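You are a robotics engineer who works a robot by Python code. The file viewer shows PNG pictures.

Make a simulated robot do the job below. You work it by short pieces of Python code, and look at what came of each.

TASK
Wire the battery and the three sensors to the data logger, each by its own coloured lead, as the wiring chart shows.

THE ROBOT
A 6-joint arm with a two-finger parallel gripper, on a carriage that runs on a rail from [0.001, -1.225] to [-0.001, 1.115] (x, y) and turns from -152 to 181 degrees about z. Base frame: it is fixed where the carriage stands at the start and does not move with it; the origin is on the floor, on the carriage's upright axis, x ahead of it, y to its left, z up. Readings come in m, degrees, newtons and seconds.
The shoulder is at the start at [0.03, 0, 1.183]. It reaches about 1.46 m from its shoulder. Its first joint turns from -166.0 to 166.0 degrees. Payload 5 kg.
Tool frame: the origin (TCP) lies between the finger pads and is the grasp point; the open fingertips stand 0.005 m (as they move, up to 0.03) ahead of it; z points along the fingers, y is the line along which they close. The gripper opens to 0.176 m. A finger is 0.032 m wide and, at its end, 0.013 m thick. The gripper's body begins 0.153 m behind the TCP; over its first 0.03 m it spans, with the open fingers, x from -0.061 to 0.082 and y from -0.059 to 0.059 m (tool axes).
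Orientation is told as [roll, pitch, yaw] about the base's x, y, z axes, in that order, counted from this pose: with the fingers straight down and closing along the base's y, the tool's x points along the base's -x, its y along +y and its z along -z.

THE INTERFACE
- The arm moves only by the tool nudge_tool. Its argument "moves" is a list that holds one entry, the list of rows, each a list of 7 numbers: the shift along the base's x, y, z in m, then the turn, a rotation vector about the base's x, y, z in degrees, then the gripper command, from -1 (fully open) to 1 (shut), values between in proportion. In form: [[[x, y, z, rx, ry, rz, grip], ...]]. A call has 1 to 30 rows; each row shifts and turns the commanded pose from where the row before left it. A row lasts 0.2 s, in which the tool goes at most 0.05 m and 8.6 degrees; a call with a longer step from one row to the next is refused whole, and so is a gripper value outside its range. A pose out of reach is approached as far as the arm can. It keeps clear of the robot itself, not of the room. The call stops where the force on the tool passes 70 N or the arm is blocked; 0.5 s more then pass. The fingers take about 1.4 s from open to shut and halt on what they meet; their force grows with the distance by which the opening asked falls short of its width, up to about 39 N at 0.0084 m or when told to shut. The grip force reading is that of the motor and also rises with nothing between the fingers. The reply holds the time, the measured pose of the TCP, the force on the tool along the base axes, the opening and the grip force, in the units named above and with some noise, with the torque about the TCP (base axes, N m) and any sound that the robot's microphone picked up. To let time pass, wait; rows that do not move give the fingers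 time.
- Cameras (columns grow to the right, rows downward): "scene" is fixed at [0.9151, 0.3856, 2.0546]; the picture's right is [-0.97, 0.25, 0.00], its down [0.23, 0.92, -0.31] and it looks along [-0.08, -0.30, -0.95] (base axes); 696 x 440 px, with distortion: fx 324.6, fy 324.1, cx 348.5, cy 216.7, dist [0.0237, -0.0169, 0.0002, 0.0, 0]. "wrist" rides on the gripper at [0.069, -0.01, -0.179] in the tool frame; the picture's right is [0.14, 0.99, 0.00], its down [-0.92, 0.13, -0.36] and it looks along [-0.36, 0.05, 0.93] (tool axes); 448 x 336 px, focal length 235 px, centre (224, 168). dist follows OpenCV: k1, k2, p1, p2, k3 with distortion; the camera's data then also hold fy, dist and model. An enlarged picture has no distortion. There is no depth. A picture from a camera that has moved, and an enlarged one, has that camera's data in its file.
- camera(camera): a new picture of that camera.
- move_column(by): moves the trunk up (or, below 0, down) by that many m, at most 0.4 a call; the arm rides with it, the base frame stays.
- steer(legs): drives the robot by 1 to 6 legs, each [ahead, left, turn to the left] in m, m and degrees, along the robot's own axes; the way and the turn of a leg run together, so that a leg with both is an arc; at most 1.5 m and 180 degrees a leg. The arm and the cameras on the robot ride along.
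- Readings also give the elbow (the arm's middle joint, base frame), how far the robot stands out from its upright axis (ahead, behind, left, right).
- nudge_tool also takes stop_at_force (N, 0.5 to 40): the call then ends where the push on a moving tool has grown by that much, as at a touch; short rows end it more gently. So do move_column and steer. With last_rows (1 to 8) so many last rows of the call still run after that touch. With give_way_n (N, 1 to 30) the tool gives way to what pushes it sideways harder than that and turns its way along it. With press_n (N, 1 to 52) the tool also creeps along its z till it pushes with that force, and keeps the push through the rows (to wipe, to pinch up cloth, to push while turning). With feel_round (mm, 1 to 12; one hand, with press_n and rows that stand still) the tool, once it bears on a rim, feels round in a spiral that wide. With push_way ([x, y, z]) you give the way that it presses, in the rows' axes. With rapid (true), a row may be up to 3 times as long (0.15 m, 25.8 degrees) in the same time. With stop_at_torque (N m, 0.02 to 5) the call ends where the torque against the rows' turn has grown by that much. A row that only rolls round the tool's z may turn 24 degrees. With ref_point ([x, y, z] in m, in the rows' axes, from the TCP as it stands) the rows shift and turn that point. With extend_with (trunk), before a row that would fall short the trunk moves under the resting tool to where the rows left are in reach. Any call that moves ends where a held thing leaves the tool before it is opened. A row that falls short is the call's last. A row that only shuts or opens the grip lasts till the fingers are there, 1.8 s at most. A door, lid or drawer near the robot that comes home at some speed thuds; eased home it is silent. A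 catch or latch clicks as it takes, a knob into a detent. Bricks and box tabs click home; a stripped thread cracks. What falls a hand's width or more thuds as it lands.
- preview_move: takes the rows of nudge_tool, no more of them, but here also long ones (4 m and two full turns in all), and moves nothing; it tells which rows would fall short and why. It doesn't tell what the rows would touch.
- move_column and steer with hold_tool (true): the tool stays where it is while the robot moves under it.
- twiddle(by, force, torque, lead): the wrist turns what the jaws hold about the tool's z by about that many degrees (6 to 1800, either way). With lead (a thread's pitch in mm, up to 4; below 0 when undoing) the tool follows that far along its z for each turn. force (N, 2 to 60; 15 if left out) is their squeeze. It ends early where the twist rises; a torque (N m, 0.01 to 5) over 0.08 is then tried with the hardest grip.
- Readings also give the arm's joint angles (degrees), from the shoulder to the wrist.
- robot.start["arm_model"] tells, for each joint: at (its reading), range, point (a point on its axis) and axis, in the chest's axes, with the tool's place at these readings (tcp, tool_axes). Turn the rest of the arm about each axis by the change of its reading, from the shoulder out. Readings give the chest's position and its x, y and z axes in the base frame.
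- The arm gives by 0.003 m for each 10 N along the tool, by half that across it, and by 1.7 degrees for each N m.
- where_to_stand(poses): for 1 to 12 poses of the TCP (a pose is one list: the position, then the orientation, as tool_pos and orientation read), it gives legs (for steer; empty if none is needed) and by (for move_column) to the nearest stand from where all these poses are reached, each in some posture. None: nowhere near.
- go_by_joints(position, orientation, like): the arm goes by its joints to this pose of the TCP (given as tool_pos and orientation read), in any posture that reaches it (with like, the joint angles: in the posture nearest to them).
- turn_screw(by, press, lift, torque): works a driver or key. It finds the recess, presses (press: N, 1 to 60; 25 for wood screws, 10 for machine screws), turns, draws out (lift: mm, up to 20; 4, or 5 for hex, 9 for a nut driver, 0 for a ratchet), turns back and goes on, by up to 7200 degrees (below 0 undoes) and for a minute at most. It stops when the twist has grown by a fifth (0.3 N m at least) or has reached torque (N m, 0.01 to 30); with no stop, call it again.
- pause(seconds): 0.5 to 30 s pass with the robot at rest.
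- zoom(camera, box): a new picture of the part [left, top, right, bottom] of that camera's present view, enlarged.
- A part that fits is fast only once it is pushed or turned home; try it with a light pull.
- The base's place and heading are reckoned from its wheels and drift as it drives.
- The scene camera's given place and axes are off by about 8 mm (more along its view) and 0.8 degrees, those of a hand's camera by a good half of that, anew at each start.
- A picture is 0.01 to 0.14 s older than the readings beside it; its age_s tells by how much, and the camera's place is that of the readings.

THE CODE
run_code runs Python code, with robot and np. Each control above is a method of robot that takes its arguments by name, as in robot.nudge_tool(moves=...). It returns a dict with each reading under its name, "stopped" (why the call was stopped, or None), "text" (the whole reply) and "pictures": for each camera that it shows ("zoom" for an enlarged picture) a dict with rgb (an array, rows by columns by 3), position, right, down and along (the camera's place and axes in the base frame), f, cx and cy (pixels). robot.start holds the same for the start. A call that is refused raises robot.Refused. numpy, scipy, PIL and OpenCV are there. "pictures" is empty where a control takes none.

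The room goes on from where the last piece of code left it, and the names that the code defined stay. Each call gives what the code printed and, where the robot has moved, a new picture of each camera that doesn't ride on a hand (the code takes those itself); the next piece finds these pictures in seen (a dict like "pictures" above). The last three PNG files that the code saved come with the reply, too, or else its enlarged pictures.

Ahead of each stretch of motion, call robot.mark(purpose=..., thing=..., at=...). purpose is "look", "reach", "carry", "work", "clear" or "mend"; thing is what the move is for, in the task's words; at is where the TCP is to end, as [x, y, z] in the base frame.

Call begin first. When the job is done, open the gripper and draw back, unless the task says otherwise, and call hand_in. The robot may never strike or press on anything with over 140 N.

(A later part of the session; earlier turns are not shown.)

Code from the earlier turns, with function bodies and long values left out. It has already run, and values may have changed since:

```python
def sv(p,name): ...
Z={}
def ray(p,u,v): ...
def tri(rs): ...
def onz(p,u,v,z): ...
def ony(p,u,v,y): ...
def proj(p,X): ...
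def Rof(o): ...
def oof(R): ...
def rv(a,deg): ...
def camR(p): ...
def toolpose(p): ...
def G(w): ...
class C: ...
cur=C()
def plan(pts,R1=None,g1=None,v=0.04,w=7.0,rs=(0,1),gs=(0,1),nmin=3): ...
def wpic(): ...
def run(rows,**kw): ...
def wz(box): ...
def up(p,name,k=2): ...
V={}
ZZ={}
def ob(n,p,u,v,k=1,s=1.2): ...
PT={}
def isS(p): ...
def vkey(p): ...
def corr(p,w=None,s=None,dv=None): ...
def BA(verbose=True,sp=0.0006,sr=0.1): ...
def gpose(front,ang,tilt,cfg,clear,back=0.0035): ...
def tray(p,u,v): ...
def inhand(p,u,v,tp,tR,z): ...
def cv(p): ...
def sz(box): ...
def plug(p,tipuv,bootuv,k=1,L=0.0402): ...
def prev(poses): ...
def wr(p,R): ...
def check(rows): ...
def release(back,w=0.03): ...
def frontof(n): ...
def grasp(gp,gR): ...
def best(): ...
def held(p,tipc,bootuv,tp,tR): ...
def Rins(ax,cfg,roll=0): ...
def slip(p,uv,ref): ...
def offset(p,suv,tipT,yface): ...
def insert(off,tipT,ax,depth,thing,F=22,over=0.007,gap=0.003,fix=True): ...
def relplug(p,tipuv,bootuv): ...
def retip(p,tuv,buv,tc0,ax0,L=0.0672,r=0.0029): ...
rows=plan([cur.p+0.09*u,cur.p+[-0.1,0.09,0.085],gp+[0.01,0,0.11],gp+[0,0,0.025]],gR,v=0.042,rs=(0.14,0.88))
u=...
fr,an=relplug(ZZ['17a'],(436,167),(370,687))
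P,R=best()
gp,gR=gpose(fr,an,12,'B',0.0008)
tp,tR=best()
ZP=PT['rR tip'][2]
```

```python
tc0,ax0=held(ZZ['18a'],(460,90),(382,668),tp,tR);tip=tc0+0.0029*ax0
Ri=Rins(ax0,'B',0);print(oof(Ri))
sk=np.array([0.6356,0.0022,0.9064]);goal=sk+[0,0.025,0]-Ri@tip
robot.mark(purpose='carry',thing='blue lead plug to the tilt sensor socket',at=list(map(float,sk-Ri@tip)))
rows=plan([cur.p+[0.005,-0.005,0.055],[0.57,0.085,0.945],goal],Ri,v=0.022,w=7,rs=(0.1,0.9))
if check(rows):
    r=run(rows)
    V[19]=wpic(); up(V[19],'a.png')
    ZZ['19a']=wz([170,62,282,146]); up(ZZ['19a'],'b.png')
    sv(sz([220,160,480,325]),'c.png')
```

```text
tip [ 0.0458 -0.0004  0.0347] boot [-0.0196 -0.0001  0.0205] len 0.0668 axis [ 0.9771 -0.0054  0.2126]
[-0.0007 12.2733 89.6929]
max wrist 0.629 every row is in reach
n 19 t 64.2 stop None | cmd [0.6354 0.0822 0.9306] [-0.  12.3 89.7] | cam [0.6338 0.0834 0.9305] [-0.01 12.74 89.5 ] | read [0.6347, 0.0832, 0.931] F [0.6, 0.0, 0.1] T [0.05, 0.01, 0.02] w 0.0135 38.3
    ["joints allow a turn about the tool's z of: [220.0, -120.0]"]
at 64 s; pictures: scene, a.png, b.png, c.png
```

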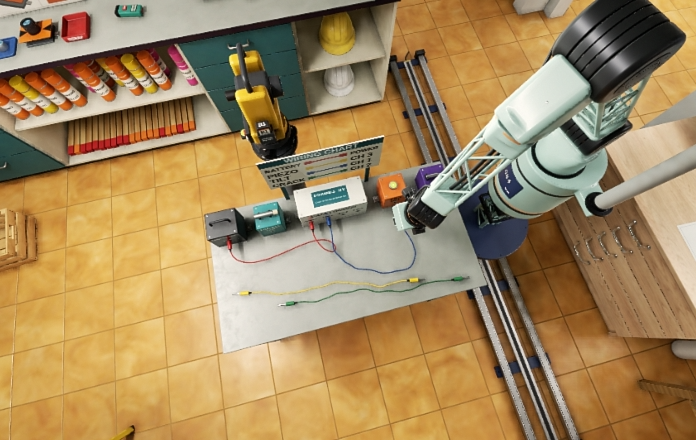

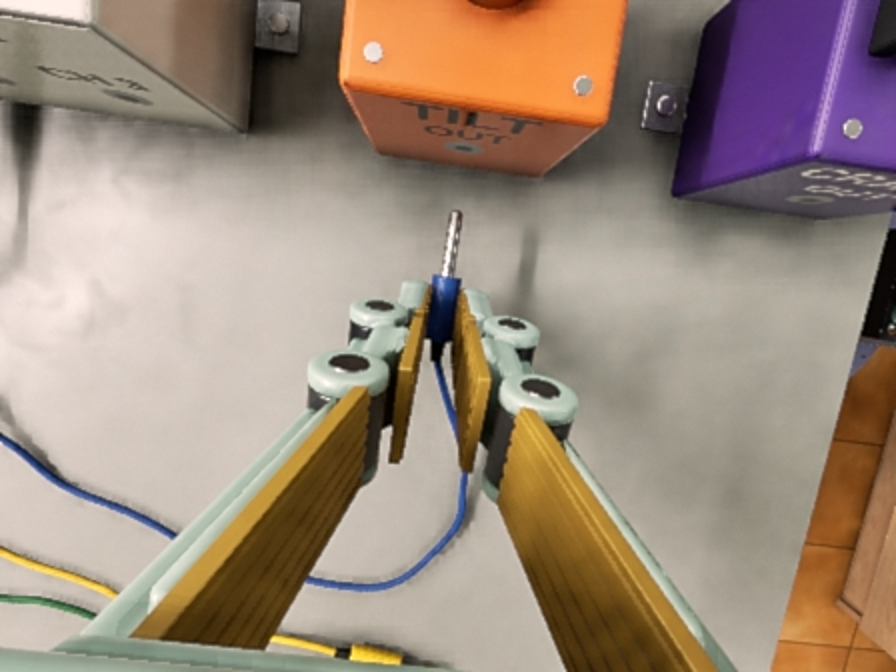

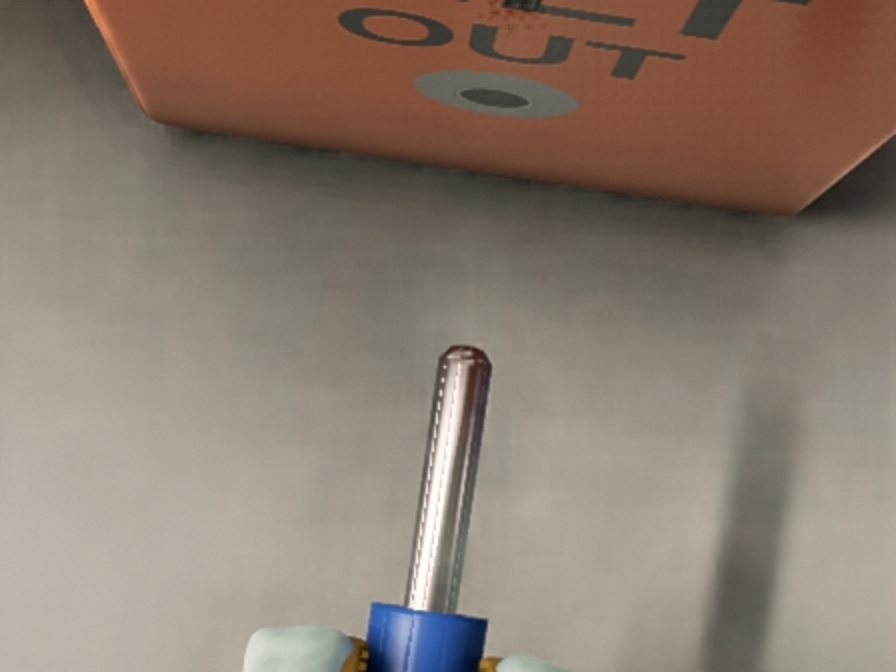

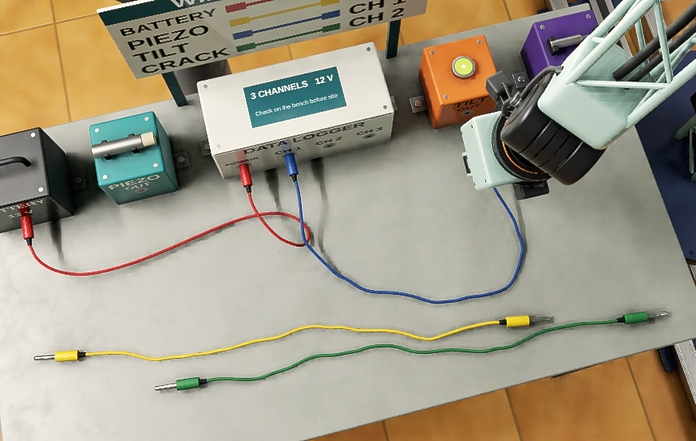

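```python
ob('tilt',ZZ['19a'],496,94,2,1.0)
for n,u,v in [('or +x+y',373,52),('or -x+y',583,86),('pur +x +y',853,128),('pur tab',665,104),('ch3',127,96),('crack',811,199)]: ob(n,V[19],u,v,2,0.5)
BA(verbose=['tilt','ch3','crack','rR tip'],sp=0.0007,sr=0.15);ZP=PT['rR tip'][2]
tc0,ax0=held(ZZ['18a'],(460,90),(382,668),tp,tR)
tip,ax=retip(ZZ['19a'],(464,371),(382,668+280),tc0,ax0)
def offsetB(p,suv,tipT,zs):
    P,R=best();return R@(inhand(p,suv[0]/2,suv[1]/2,P,R,zs)-tipT)
P,R=best();off=offsetB(ZZ['19a'],(496,94),tip,PT['tilt'][2]);print(R@ax,off,PT['tilt']-(P+R@tip))
```

```text
mount(tool) [ 0.0031  0.0022 -0.0021] [-0.1151  0.3556 -0.3896] sd [0.0003 0.0007 0.0014] [0.1091 0.0847 0.0679]
scene [ 0.0086 -0.0027 -0.0065] [ 0.4478 -0.3096 -0.1928]
finger [0.0159 0.0002] {'open': np.float64(0.0014), '36': np.float64(0.0268)} [0.0017 0.0019]
crack [0.4753 0.002  0.9065] [0.0007 0.0005 0.0018]
rR tip [0.5368 0.0679 0.8686] [0.0006 0.0005 0.0018]
ch3 [0.7791 0.0018 0.906 ] [0.0005 0.0005 0.0018]
tilt [0.6349 0.0019 0.9055] [0.0006 0.0005 0.0022]
rms 0.4096013637190241 bad []
fres [ 0.2  0.9  0.2  0.  -1.5  0.4  0.4  0.4  0.2  0.1  0.6 -0.3 -0.   0.1 -0.1 -0.3  0.6  0.3  0.4 -0.5  0.2  0.4]
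dv [0.0006 0.0005 0.0009]
tip [ 0.0458 -0.0005  0.0354] boot [-0.0195 -0.0001  0.0212] len 0.0669 axis [ 0.9771 -0.0061  0.2126]
[-0.0077 -1.      0.004 ] [ 0.0006 -0.0271 -0.0006] [ 0.0004 -0.0256 -0.0006]
at 64 s; pictures: none, as the robot has not moved
```

```python
r=insert([0.0005,-0.0263,-0.0003],tip,ax,0.03,'blue lead plug into the tilt sensor socket',F=20)
ZZ['20a']=wz([170,97,282,181]); up(ZZ['20a'],'b.png')
Z['i']=sz([385,250,480,310]); sv(Z['i'],'a.png')
```

```text
n 21 t 69.1 stop stopped in row 21: the force on the tool changed by as much as was asked; the commanded pose now lies on the row's line, as far along as the tool got | cmd [0.6355 0.0188 0.9305] [-0.  12.  90.1] | cam [0.6338 0.0262 0.9312] [-0.03 11.71 90.05] | read [0.6352, 0.0245, 0.9315] F [1.7, 5.9, -0.7] T [0.26, 0.0, 0.03] w 0.0135 38.8
    ["joints allow a turn about the tool's z of: [220.0, -120.0]", 'heard: snap', "stopped in row 21: the force on the tool changed by as much as was asked; the commanded pose now lies on the row's line, as far along as the tool got"]
home [0.6355 0.0258 0.9305] short by -0.0004201169478642956
at 69 s; pictures: scene, b.png, a.png
```

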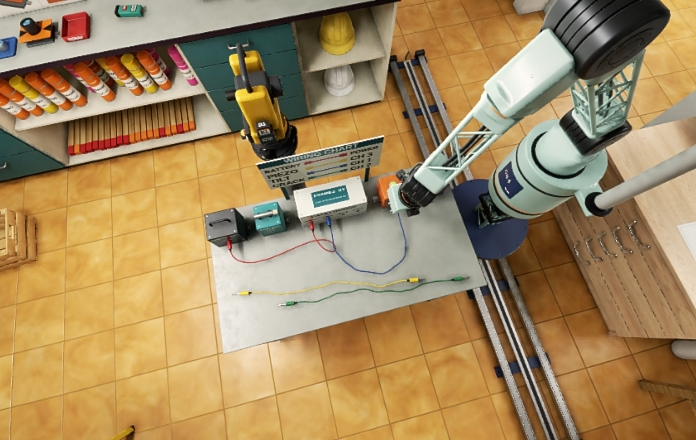

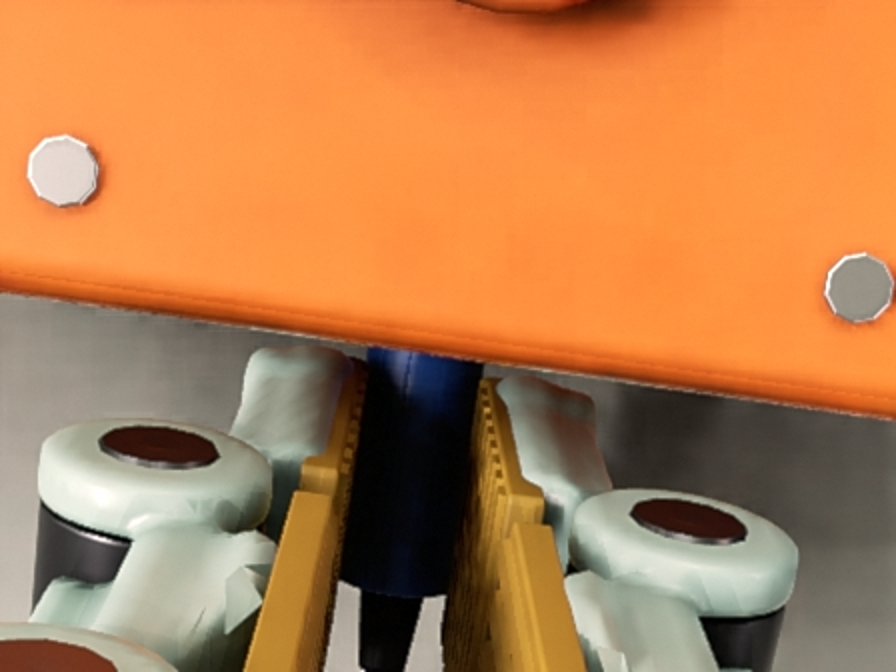

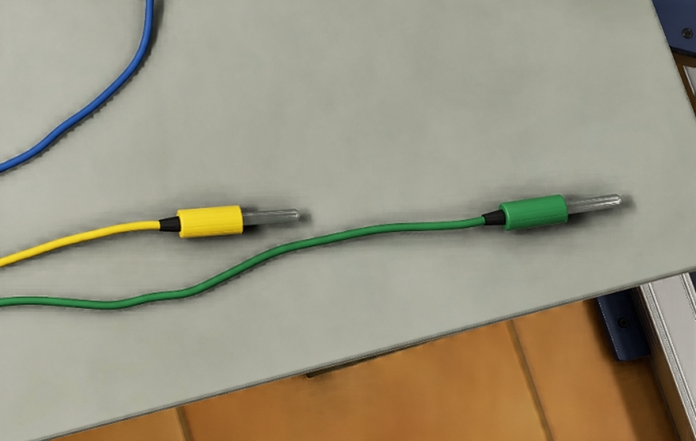

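```python
cur.p=np.array([0.6348,0.0236,0.9309]);cur.R=Rof([0,12,90.1])
robot.mark(purpose='clear',thing='blue lead plug in the tilt sensor socket',at=list(map(float,cur.p+[0,0.002,0])))
r=release(0.002,0.028)
fr,an=frontof('yR');gp,gR=gpose(fr,an,14,'B',0.0008);print(fr,an,gp)
robot.mark(purpose='reach',thing='yellow lead, near plug',at=list(map(float,gp)))
u=-cur.R[:,2]
rows=plan([cur.p+0.085*u,cur.p+[0,0.12,0.08],gp+[0.0,-0.01,0.1],gp+[0,0,0.025]],gR,G(0.024),v=0.04,rs=(0.16,0.88),gs=(0.3,0.6))
if check(rows):
    r=run(rows)
    V[21]=wpic(); up(V[21],'a.png')
    ZZ['21a']=wz([170,100,282,184]); up(ZZ['21a'],'b.png')
    sv(sz([220,160,480,325]),'c.png')
```

```text
n 2 t 70.0 stop None | cmd [0.6348 0.0256 0.9309] [ 0.  12.  90.1] | cam [0.6359 0.0275 0.9314] [ 0.16 12.17 90.19] | read [0.6353, 0.0258, 0.9321] F [0.2, -0.9, 0.0] T [0.02, -0.01, 0.02] w 0.0277 0.4
    ["joints allow a turn about the tool's z of: [220.0, -120.0]"]
[0.6313 0.2987 0.8686] 170.6479561985877 [0.6572 0.2944 0.8936]
max wrist 0.763 every row is in reach
n 22 t 74.8 stop None | cmd [0.6572 0.2944 0.9186] [ 0.  14.  -9.4] | cam [0.6581 0.2967 0.919 ] [ 0.16 14.54 -9.22] | read [0.6576, 0.2947, 0.9196] F [-0.1, 0.5, 0.1] T [-0.02, 0.06, 0.0] w 0.0245 0.1
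    ["joints allow a turn about the tool's z of: [150.0, -190.0]"]
at 75 s; pictures: scene, a.png, b.png, c.png
```

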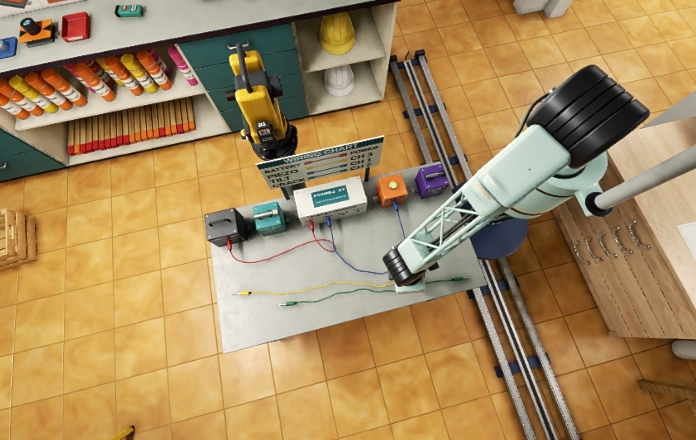

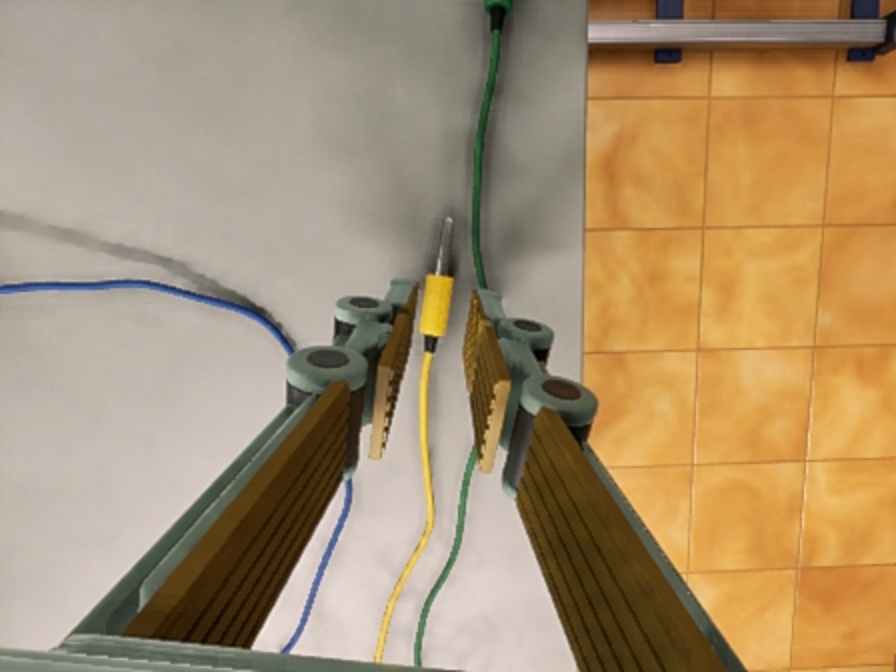

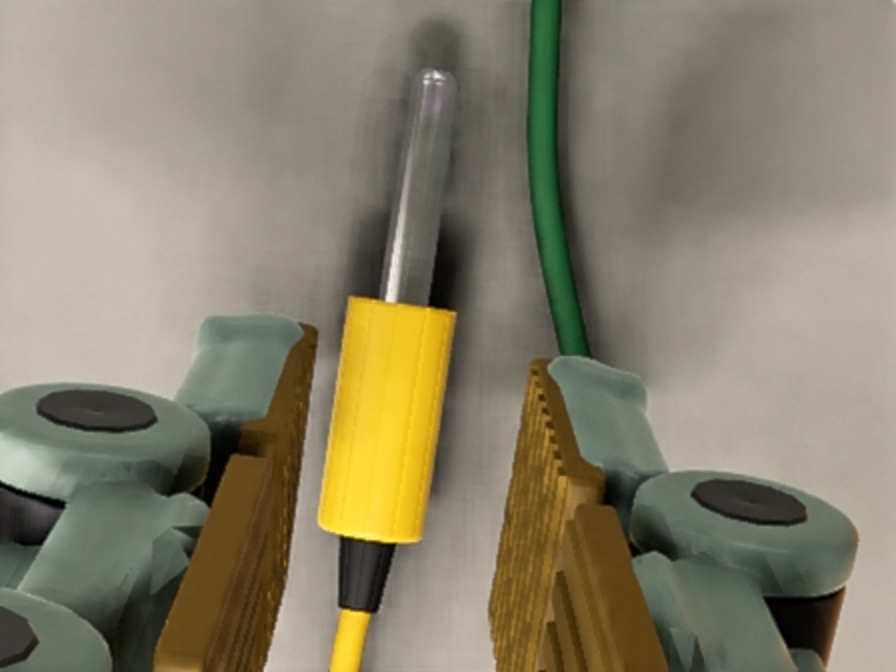

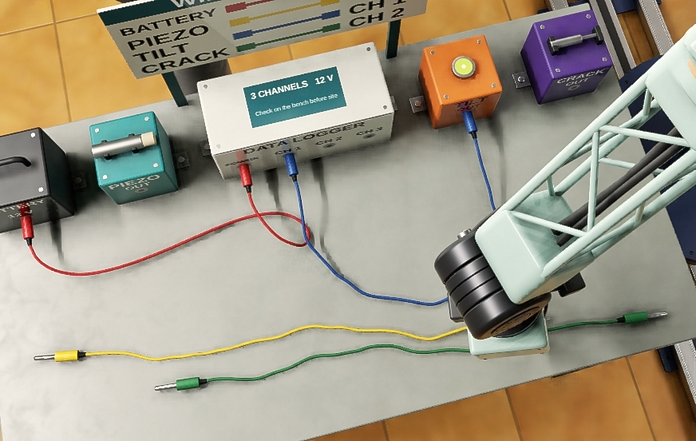

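```python
cur.p=cur.p+[0.0007,0.0011,0.0007]
fr,an=relplug(ZZ['21a'],(434,91),(358,609))
gp,gR=gpose(fr,an,14,'B',0.0008);print(gp)
r=grasp(gp,gR);tp,tR=best()
ZZ['22a']=wz([170,99,282,183]); up(ZZ['22a'],'b.png')
```

```text
tip [0.605  0.3019 0.8686] boot [0.6713 0.2904 0.8686] len 0.0672 ang 170.2
[0.6575 0.2928 0.8936]
n 7 t 76.7 stop None | cmd [0.6575 0.2928 0.8936] [ 0.  14.  -9.8] | cam [0.6565 0.2928 0.892 ] [ 0.23 14.45 -9.71] | read [0.6568, 0.2921, 0.8919] F [0.1, 0.1, 1.0] T [0.02, 0.01, 0.0] w 0.0142 38.6
    ['mean force: [0.28, 0.06, -0.25]', "joints allow a turn about the tool's z of: [150.0, -190.0]"]
at 77 s; pictures: scene, b.png
```

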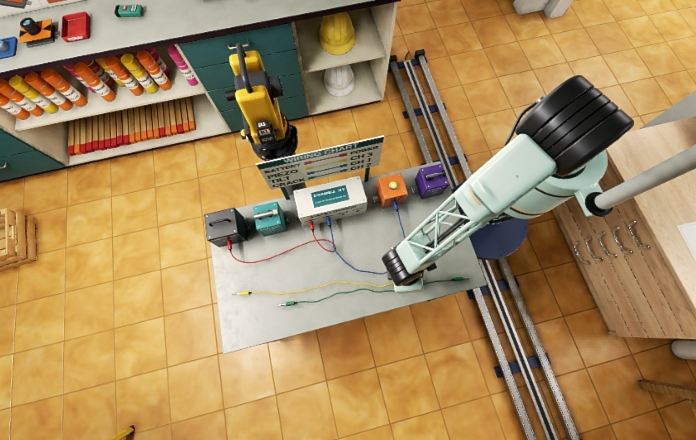

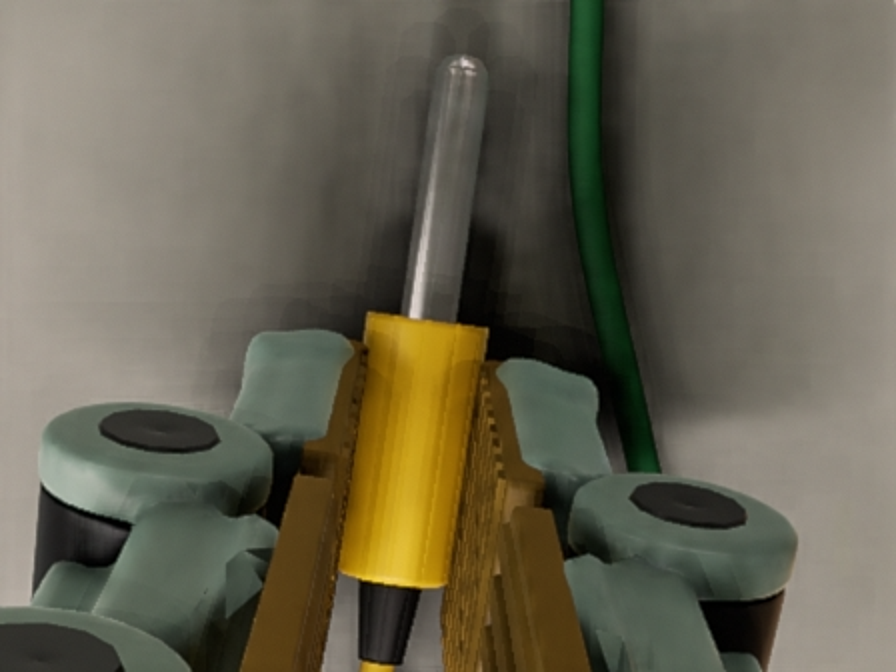

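```python
tc0,ax0=held(ZZ['22a'],(463,81),(380,661),tp,tR);tip=tc0+0.0029*ax0
Ri=Rins(ax0,'B',0);print(oof(Ri))
sk=PT['ch3'].copy();goal=sk+[0,0.025,0]-Ri@tip
robot.mark(purpose='carry',thing='yellow lead plug to the logger CH 3 socket',at=list(map(float,sk-Ri@tip)))
rows=plan([cur.p+[0.005,-0.01,0.1],[0.70,0.15,0.99],goal+[-0.01,0.02,0.01],goal],Ri,v=0.028,w=7,rs=(0.15,0.92))
if check(rows):
    r=run(rows)
    V[23]=wpic(); up(V[23],'a.png')
    ZZ['23a']=wz([170,62,282,146]); up(ZZ['23a'],'b.png')
    sv(sz([220,160,480,325]),'c.png')
```

```text
tip [ 0.045  -0.      0.0364] boot [-0.0201 -0.0002  0.0198] len 0.0672 axis [0.9689 0.003  0.2473]
[ 0.0036 14.3154 90.174 ]
max wrist 0.782 every row is in reach
n 21 t 81.4 stop None | cmd [0.7789 0.0823 0.9302] [ 0.  14.3 90.2] | cam [0.7782 0.0847 0.9294] [ 0.17 14.51 89.73] | read [0.7797, 0.0834, 0.9304] F [0.3, 0.5, -0.4] T [-0.04, 0.03, -0.01] w 0.0142 39.0
    ["joints allow a turn about the tool's z of: [230.0, -110.0]"]
at 81 s; pictures: scene, a.png, b.png, c.png
```

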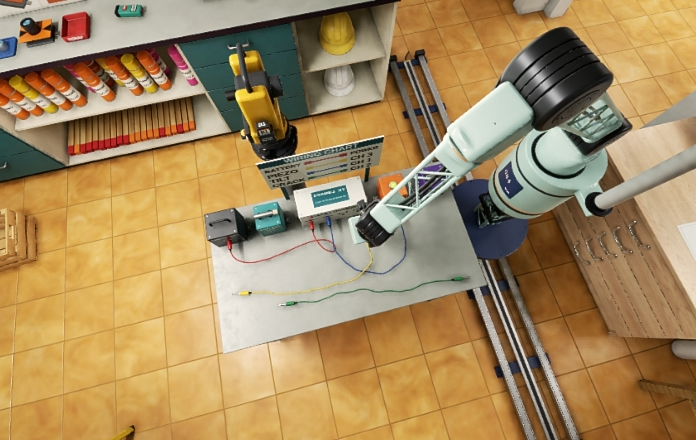

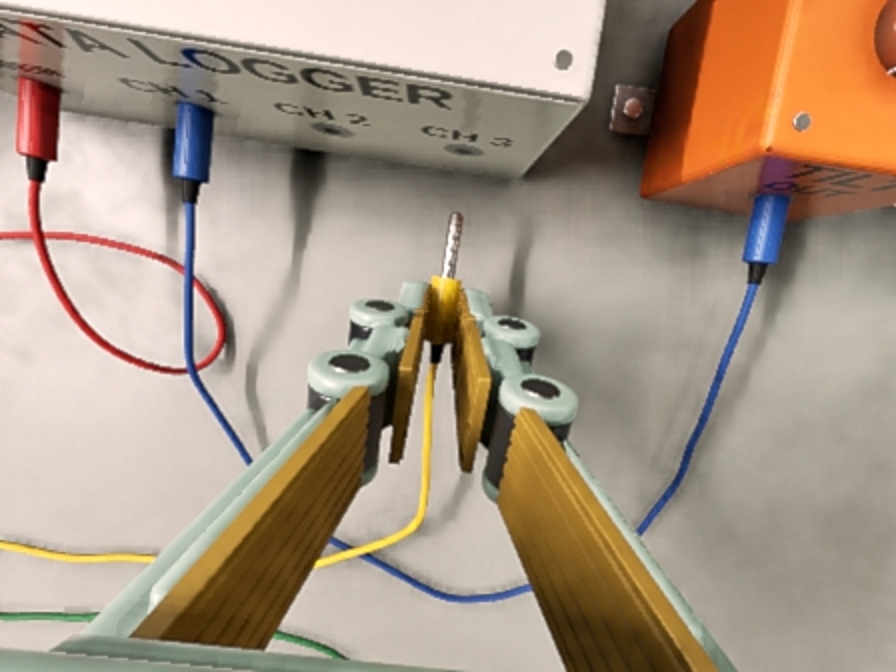

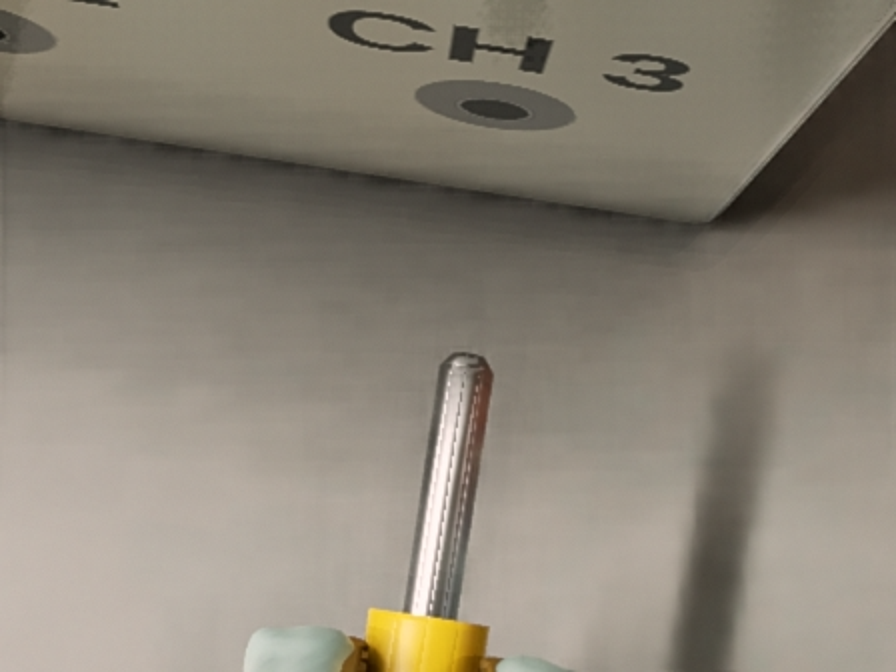

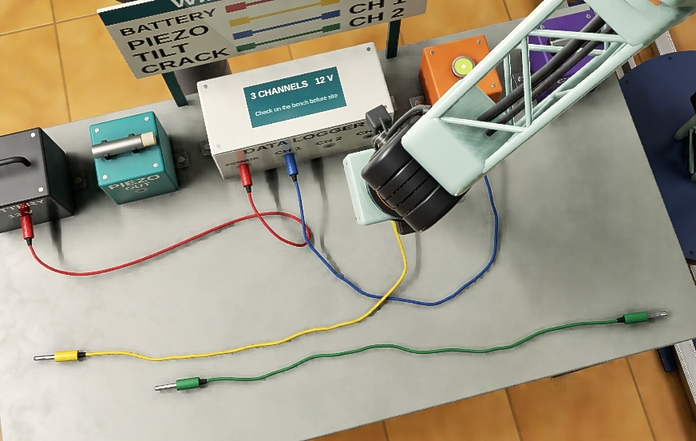

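```python
tip,ax=retip(ZZ['23a'],(466,378),(380,661+296),tc0,ax0)
P,R=best();off=offsetB(ZZ['23a'],(496,105),tip,PT['ch3'][2]);o2=PT['ch3']-(P+R@tip);print(R@ax,off,o2)
assert np.abs(off-o2).max()<0.003
r=insert([off[0],(off[1]+o2[1])/2,o2[2]],tip,ax,0.03,'yellow lead plug into the logger CH 3 socket',F=20,over=0.006)
ZZ['24a']=wz([170,97,282,181]); up(ZZ['24a'],'b.png')
Z['j']=sz([225,255,320,315]); sv(Z['j'],'a.png')
```

```text
[-0.0098 -0.9999  0.0031] [ 0.0009 -0.027  -0.    ] [ 0.0007 -0.0259 -0.    ]
n 20 t 85.6 stop None | cmd [0.7793 0.0198 0.9303] [ 0.  14.1 90.7] | cam [0.7782 0.0274 0.9297] [ 0.21 13.77 90.52] | read [0.7776, 0.0248, 0.9302] F [-3.7, 18.8, 0.8] T [0.41, 0.13, -0.11] w 0.0142 38.5
    ["joints allow a turn about the tool's z of: [230.0, -110.0]", 'heard: snap']
home [0.7793 0.0258 0.9303] short by 0.0002871005654735484
at 86 s; pictures: scene, b.png, a.png
```

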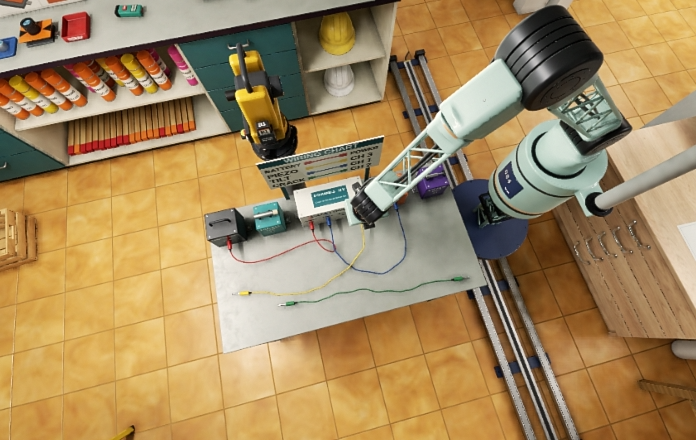

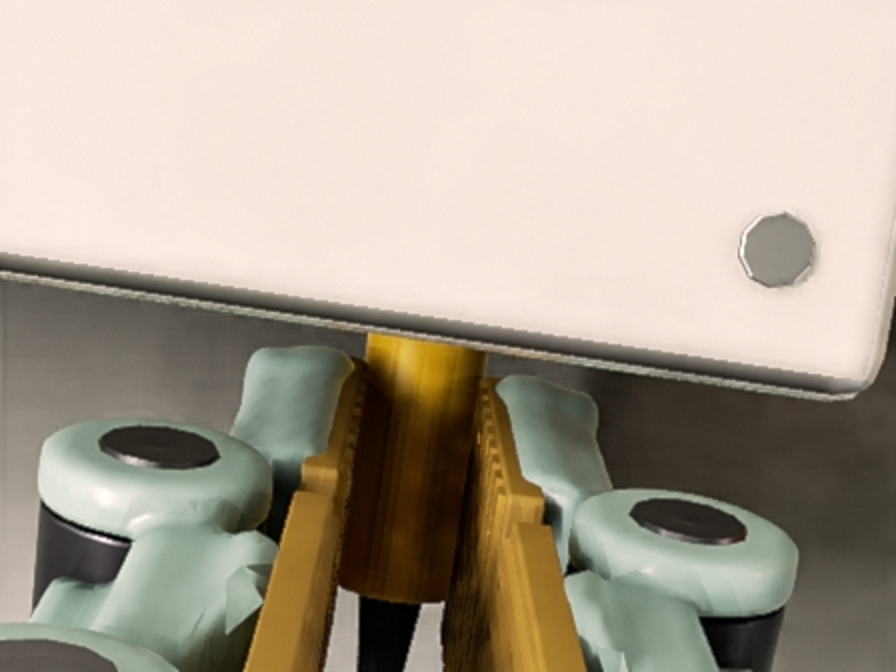

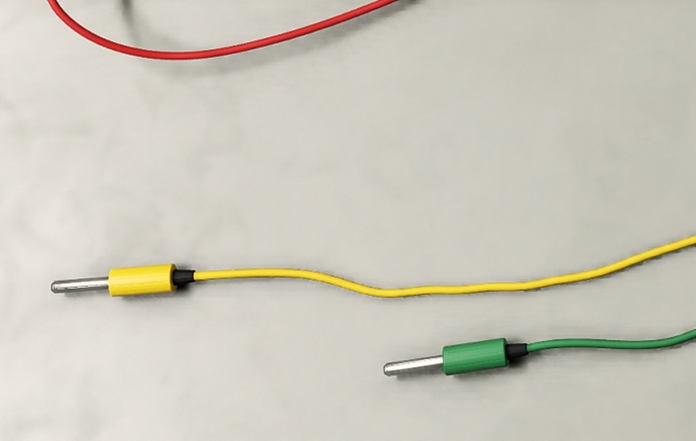

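```python
fr,an=plug(corr(Z['j']),(51,288),(194,275));print(frontof('yL'))
for t in (19,20,21,22,23,24,25):
    gp,gR=gpose(fr,an,t,'A',0.0005);print(t,gp,wr(gp,gR),wr(gp+[0,0,0.025],gR))
    prev([(cur.p+[0,0.03,0.06],cur.R),(gp+[0,0,0.025],gR),(gp,gR)])
for ph in (0,5,8,10):
    Rb=rv([0,1,0],-ph)@Rof([0,-22,-90]);print(ph,wr(PT['piezo']+[0,0.012,0]-Rb@np.array([-0.045,0,0.04]),Rb))
```

```text
tip [1.2917 0.1863 0.8686] boot [1.2228 0.1971 0.8686] len 0.0697 ang -8.9
(array([1.2623, 0.191 , 0.8685]), np.float64(-9.732373689584657))
19 [1.2345 0.1953 0.8939] 1.118 1.119
every row is in reach
20 [1.2341 0.1953 0.894 ] 1.112 1.113
every row is in reach
21 [1.2337 0.1954 0.894 ] 1.107 1.108
every row is in reach
22 [1.2333 0.1954 0.8941] 1.101 1.102
every row is in reach
23 [1.233  0.1955 0.8942] 1.096 1.097
every row is in reach
24 [1.2326 0.1955 0.8942] 1.091 1.091
every row is in reach
25 [1.2322 0.1956 0.8943] 1.085 1.086
every row is in reach
0 1.093
5 1.065
8 1.048
10 1.037
at 86 s; pictures: scene
```

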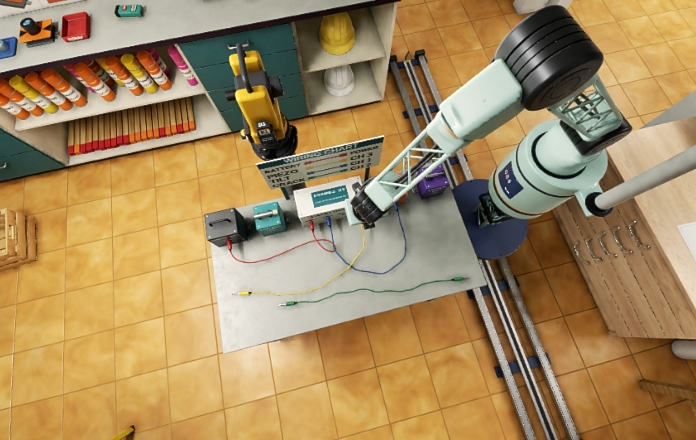

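```python
robot.mark(purpose='clear',thing='yellow lead plug in the logger CH 3 socket',at=list(map(float,cur.p+[0,0.006,0])))
r=release(0.006,0.028)
gp,gR=gpose(fr,an,21.5,'A',0.0005,back=0.002);print(gp)
robot.mark(purpose='reach',thing='yellow lead, far plug',at=list(map(float,gp)))
u=-cur.R[:,2]
rows=plan([cur.p+0.09*u,cur.p+[0.08,0.12,0.085],gp+[-0.03,0,0.1],gp+[0,0,0.025]],gR,v=0.045,rs=(0.13,0.86))
if check(rows):
    r=run(rows)
    V[25]=wpic(); up(V[25],'a.png')
    ZZ['25a']=wz([160,115,272,199]); up(ZZ['25a'],'b.png')
    sv(sz([220,160,480,325]),'c.png')
```

```text
n 2 t 86.5 stop None | cmd [0.7793 0.0258 0.9303] [ 0.  14.1 90.7] | cam [0.7786 0.0244 0.9287] [ 0.36 14.21 90.55] | read [0.779, 0.0231, 0.9279] F [-0.2, 0.4, -0.5] T [-0.01, 0.0, -0.01] w 0.0277 0.1
    ["joints allow a turn about the tool's z of: [230.0, -110.0]"]
[1.235  0.1952 0.8941]
max wrist 1.106 every row is in reach
n 23 t 91.6 stop None | cmd [1.235  0.1952 0.9191] [ -0.  -21.5  -8.9] | cam [1.2333 0.1966 0.9168] [  0.18 -21.04  -9.1 ] | read [1.2336, 0.1946, 0.9168] F [0.4, 0.1, 1.1] T [0.02, -0.04, 0.0] w 0.0277 0.0
    ["joints allow a turn about the tool's z of: [140.0, -190.0]"]
at 92 s; pictures: scene, a.png, b.png, c.png
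```

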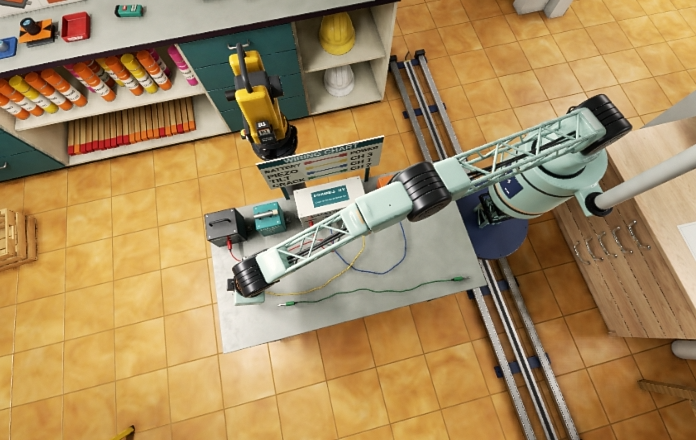

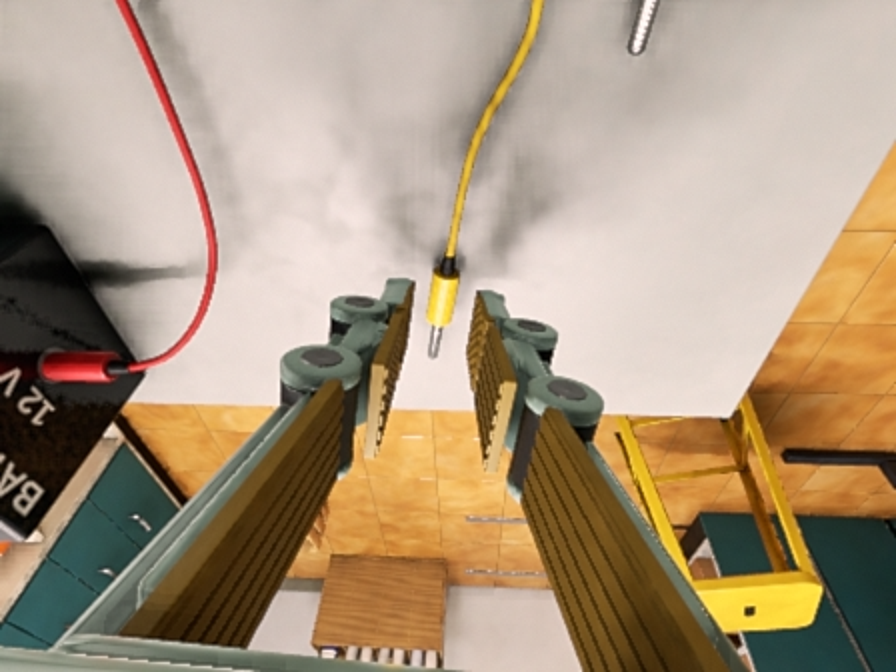

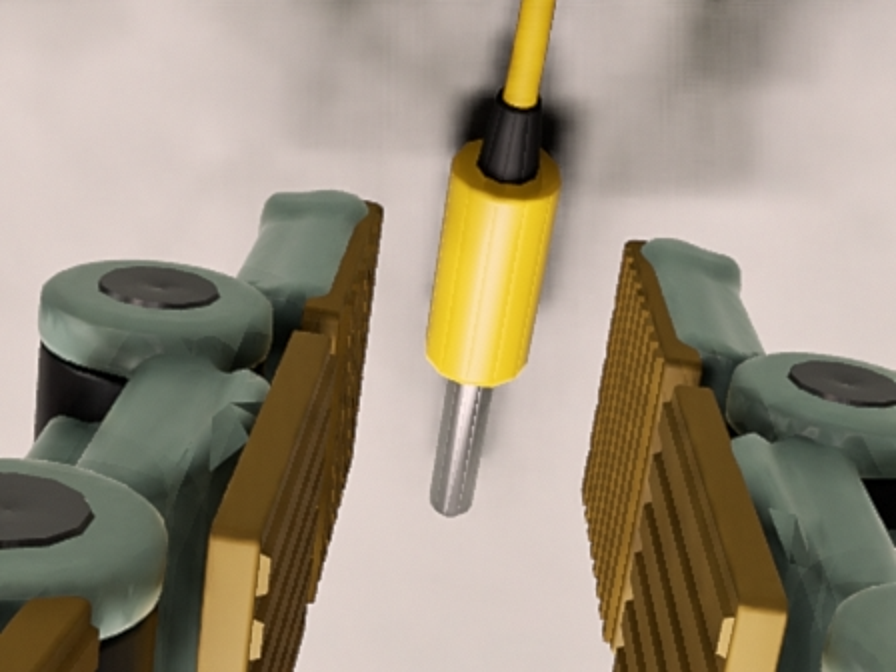

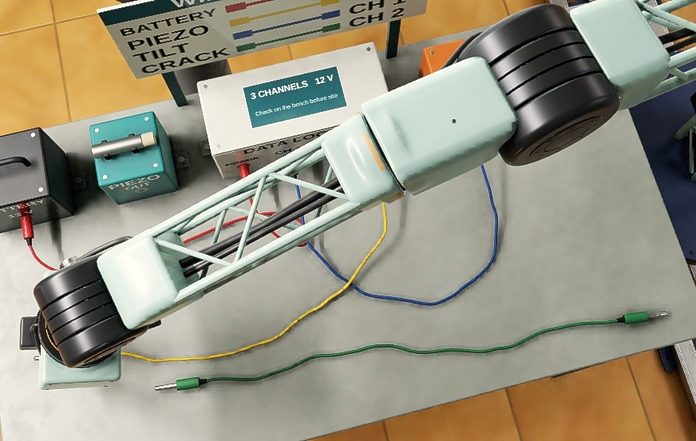

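```python
cur.p=cur.p+[-0.0012,0,-0.0021];cur.R=best()[1]
fr,an=relplug(ZZ['25a'],(450,499),(520,98))
gp,gR=gpose(fr,an,21.5,'A',0.0003,back=0.002);print(gp)
r=grasp(gp,gR);tp,tR=best()
ZZ['26a']=wz([160,125,272,209]); up(ZZ['26a'],'b.png')
```

```text
tip [1.2903 0.1856 0.8686] boot [1.2233 0.197  0.8686] len 0.068 ang -9.6
[1.2354 0.1949 0.8939]
n 6 t 93.3 stop None | cmd [1.2354 0.1949 0.8939] [  0.  -21.5  -9.6] | cam [1.2355 0.1972 0.8942] [  0.08 -21.57  -9.49] | read [1.2357, 0.195, 0.8935] F [-0.4, 0.0, 0.0] T [-0.01, -0.02, 0.06] w 0.0142 38.9
    ['mean force: [0.09, 0.04, -0.21]', "joints allow a turn about the tool's z of: [140.0, -190.0]"]
at 93 s; pictures: scene, b.png
```

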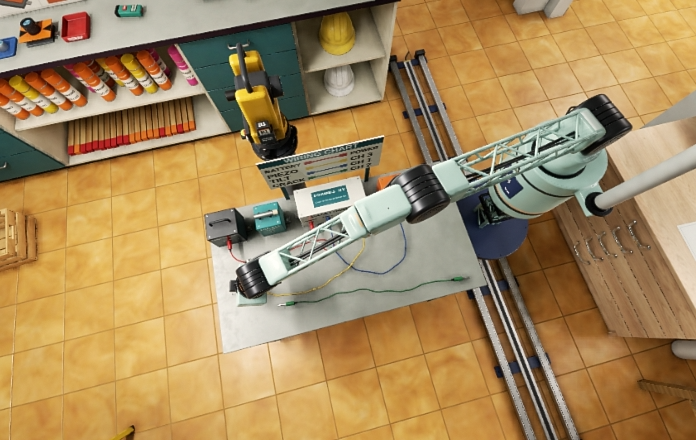

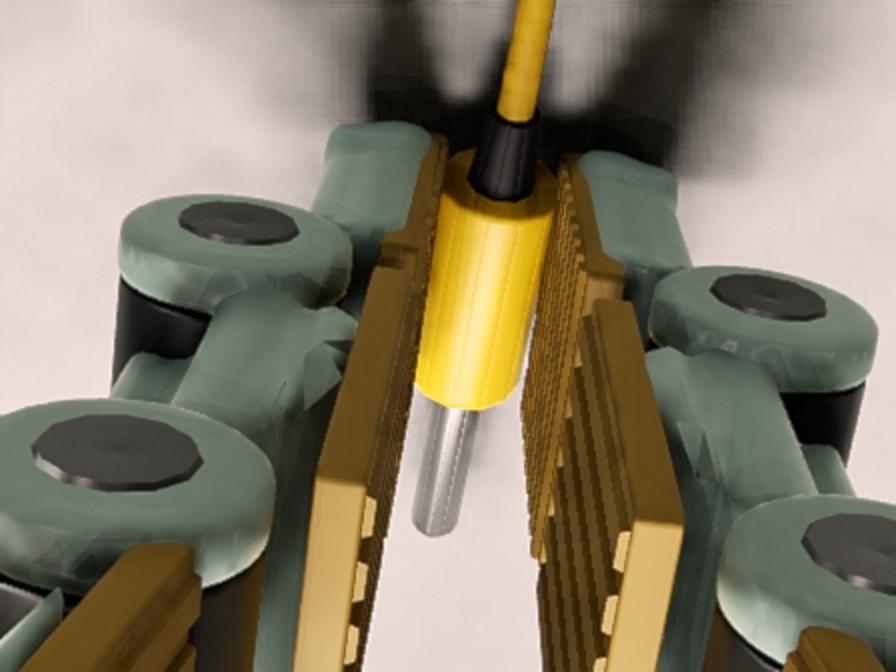

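```python
tc0,ax0=held(ZZ['26a'],(435,517),(518,114),tp,tR);tip=tc0+0.0029*ax0
Ri=Rins(ax0,'A',5);print(oof(Ri))
sk=PT['piezo'].copy();sk[2]=PT['ch1'][2];goal=sk+[0,0.012,0]-Ri@tip
robot.mark(purpose='carry',thing='yellow lead plug to the piezo sensor socket',at=list(map(float,sk-Ri@tip)))
rows=plan([cur.p+[-0.02,-0.005,0.08],[1.16,0.10,0.98],goal+[0,0.015,0.015],goal],Ri,v=0.025,w=7,rs=(0.2,0.9))
if check(rows):
    r=run(rows)
    V[27]=wpic(); up(V[27],'a.png')
    ZZ['27a']=wz([160,135,272,219]); up(ZZ['27a'],'b.png')
    sv(sz([220,160,480,325]),'c.png')
```

```text
tip [-0.0406 -0.0014  0.0432] boot [0.0215 0.0005 0.0187] len 0.0667 axis [-0.9297 -0.0282  0.3673]
[  5.2925 -21.6106 -90.3302]
max wrist 1.105 every row is in reach
n 19 t 97.6 stop None | cmd [1.1019 0.0705 0.9313] [  5.3 -21.6 -90.3] | cam [1.1051 0.0702 0.9324] [  5.52 -21.72 -90.36] | read [1.1029, 0.0692, 0.9324] F [-0.5, -0.4, 0.3] T [-0.01, 0.03, -0.02] w 0.0135 38.6
    ["joints allow a turn about the tool's z of: [60.0, -280.0]"]
at 98 s; pictures: scene, a.png, b.png, c.png
```

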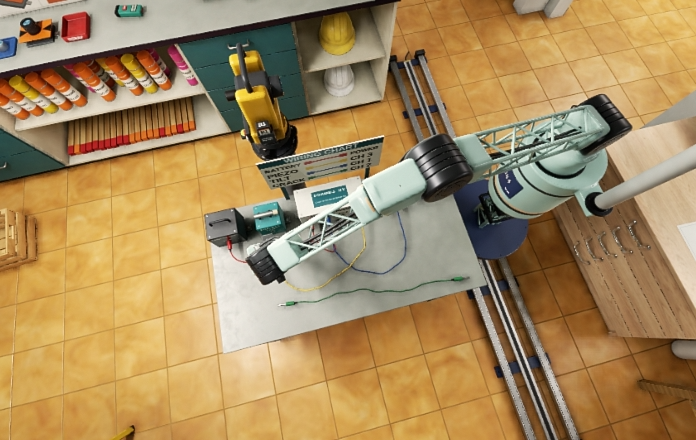

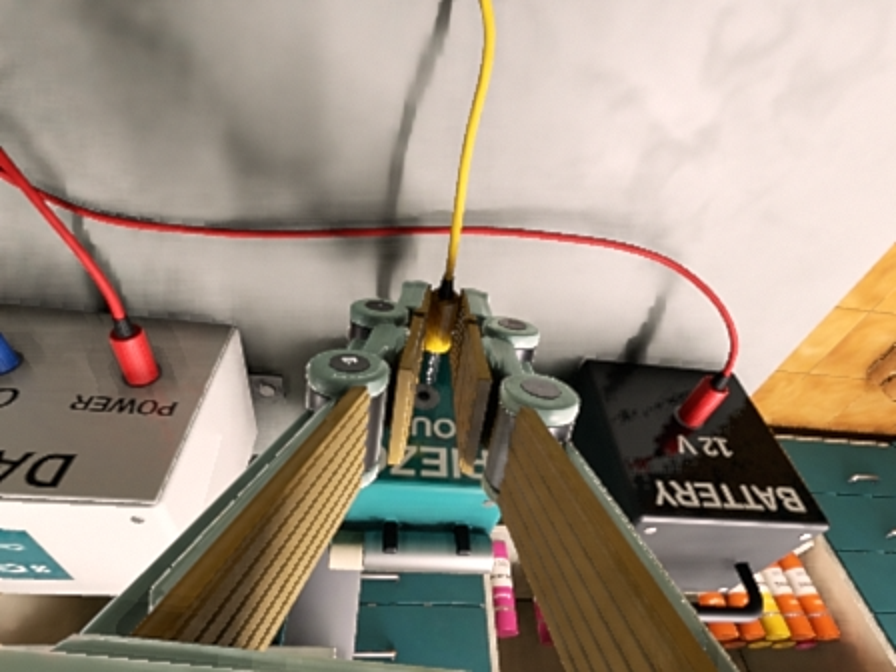

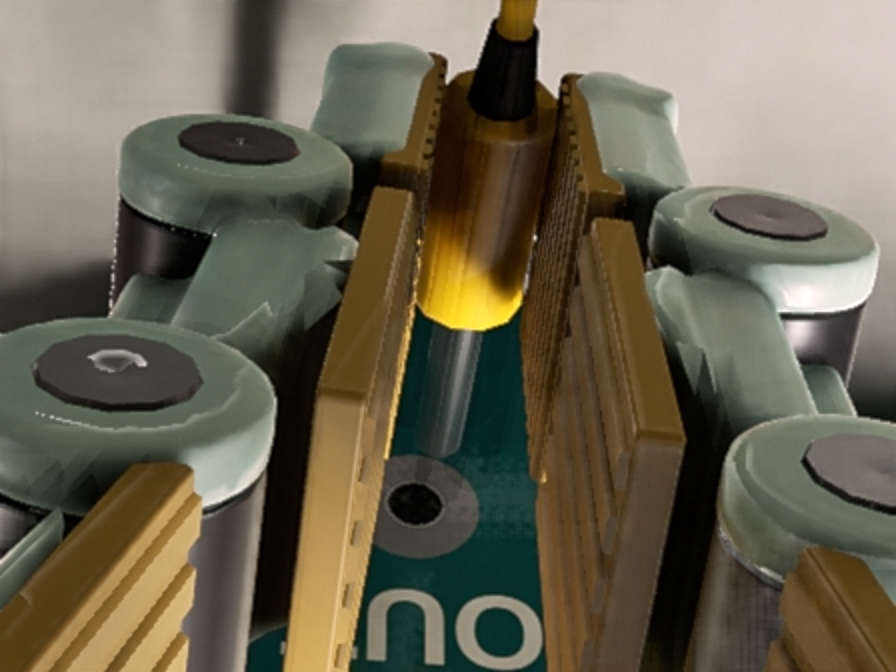

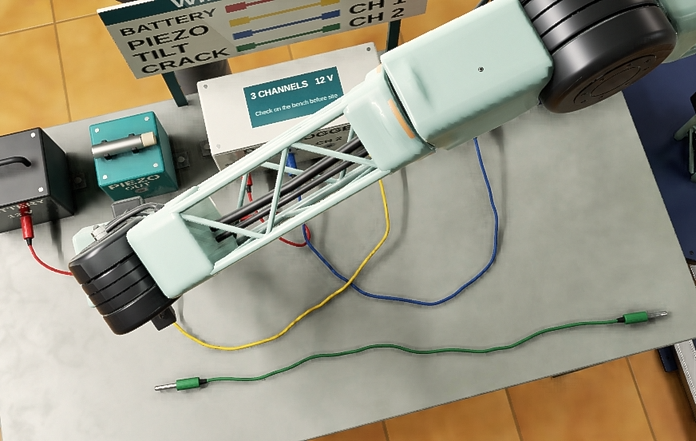

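```python
tip,ax=retip(ZZ['27a'],(440,438),(516,33),tc0,ax0,L=0.0667)
P,R=best();off=offset(ZZ['27a'],(415,506),tip,sk[1]);o2=sk-(P+R@tip);print(R@ax,off,o2)
```

```text
[ 0.013  -0.9999  0.0032] [-0.0015 -0.0115  0.    ] [-0.0018 -0.0115 -0.0007]
at 98 s; pictures: none, as the robot has not moved
```

```python
r=insert([-0.0015,-0.0115,-0.0002],tip,ax,0.03,'yellow lead plug into the piezo sensor socket',F=20,over=0.007)
ZZ['28a']=wz([160,125,272,209]); up(ZZ['28a'],'b.png')
Z['k']=sz([250,265,345,325]); sv(Z['k'],'a.png')
```

```text
n 18 t 101.5 stop None | cmd [1.1011 0.0219 0.9313] [  5.3 -21.4 -91.1] | cam [1.1045 0.0277 0.933 ] [  5.41 -20.86 -90.72] | read [1.1028, 0.0269, 0.9317] F [1.6, 14.0, -1.6] T [0.36, -0.03, 0.01] w 0.0135 38.5
    ["joints allow a turn about the tool's z of: [60.0, -280.0]", 'heard: snap']
home [1.1011 0.0289 0.9313] short by -0.0016607279217784494
at 102 s; pictures: scene, b.png, a.png
```

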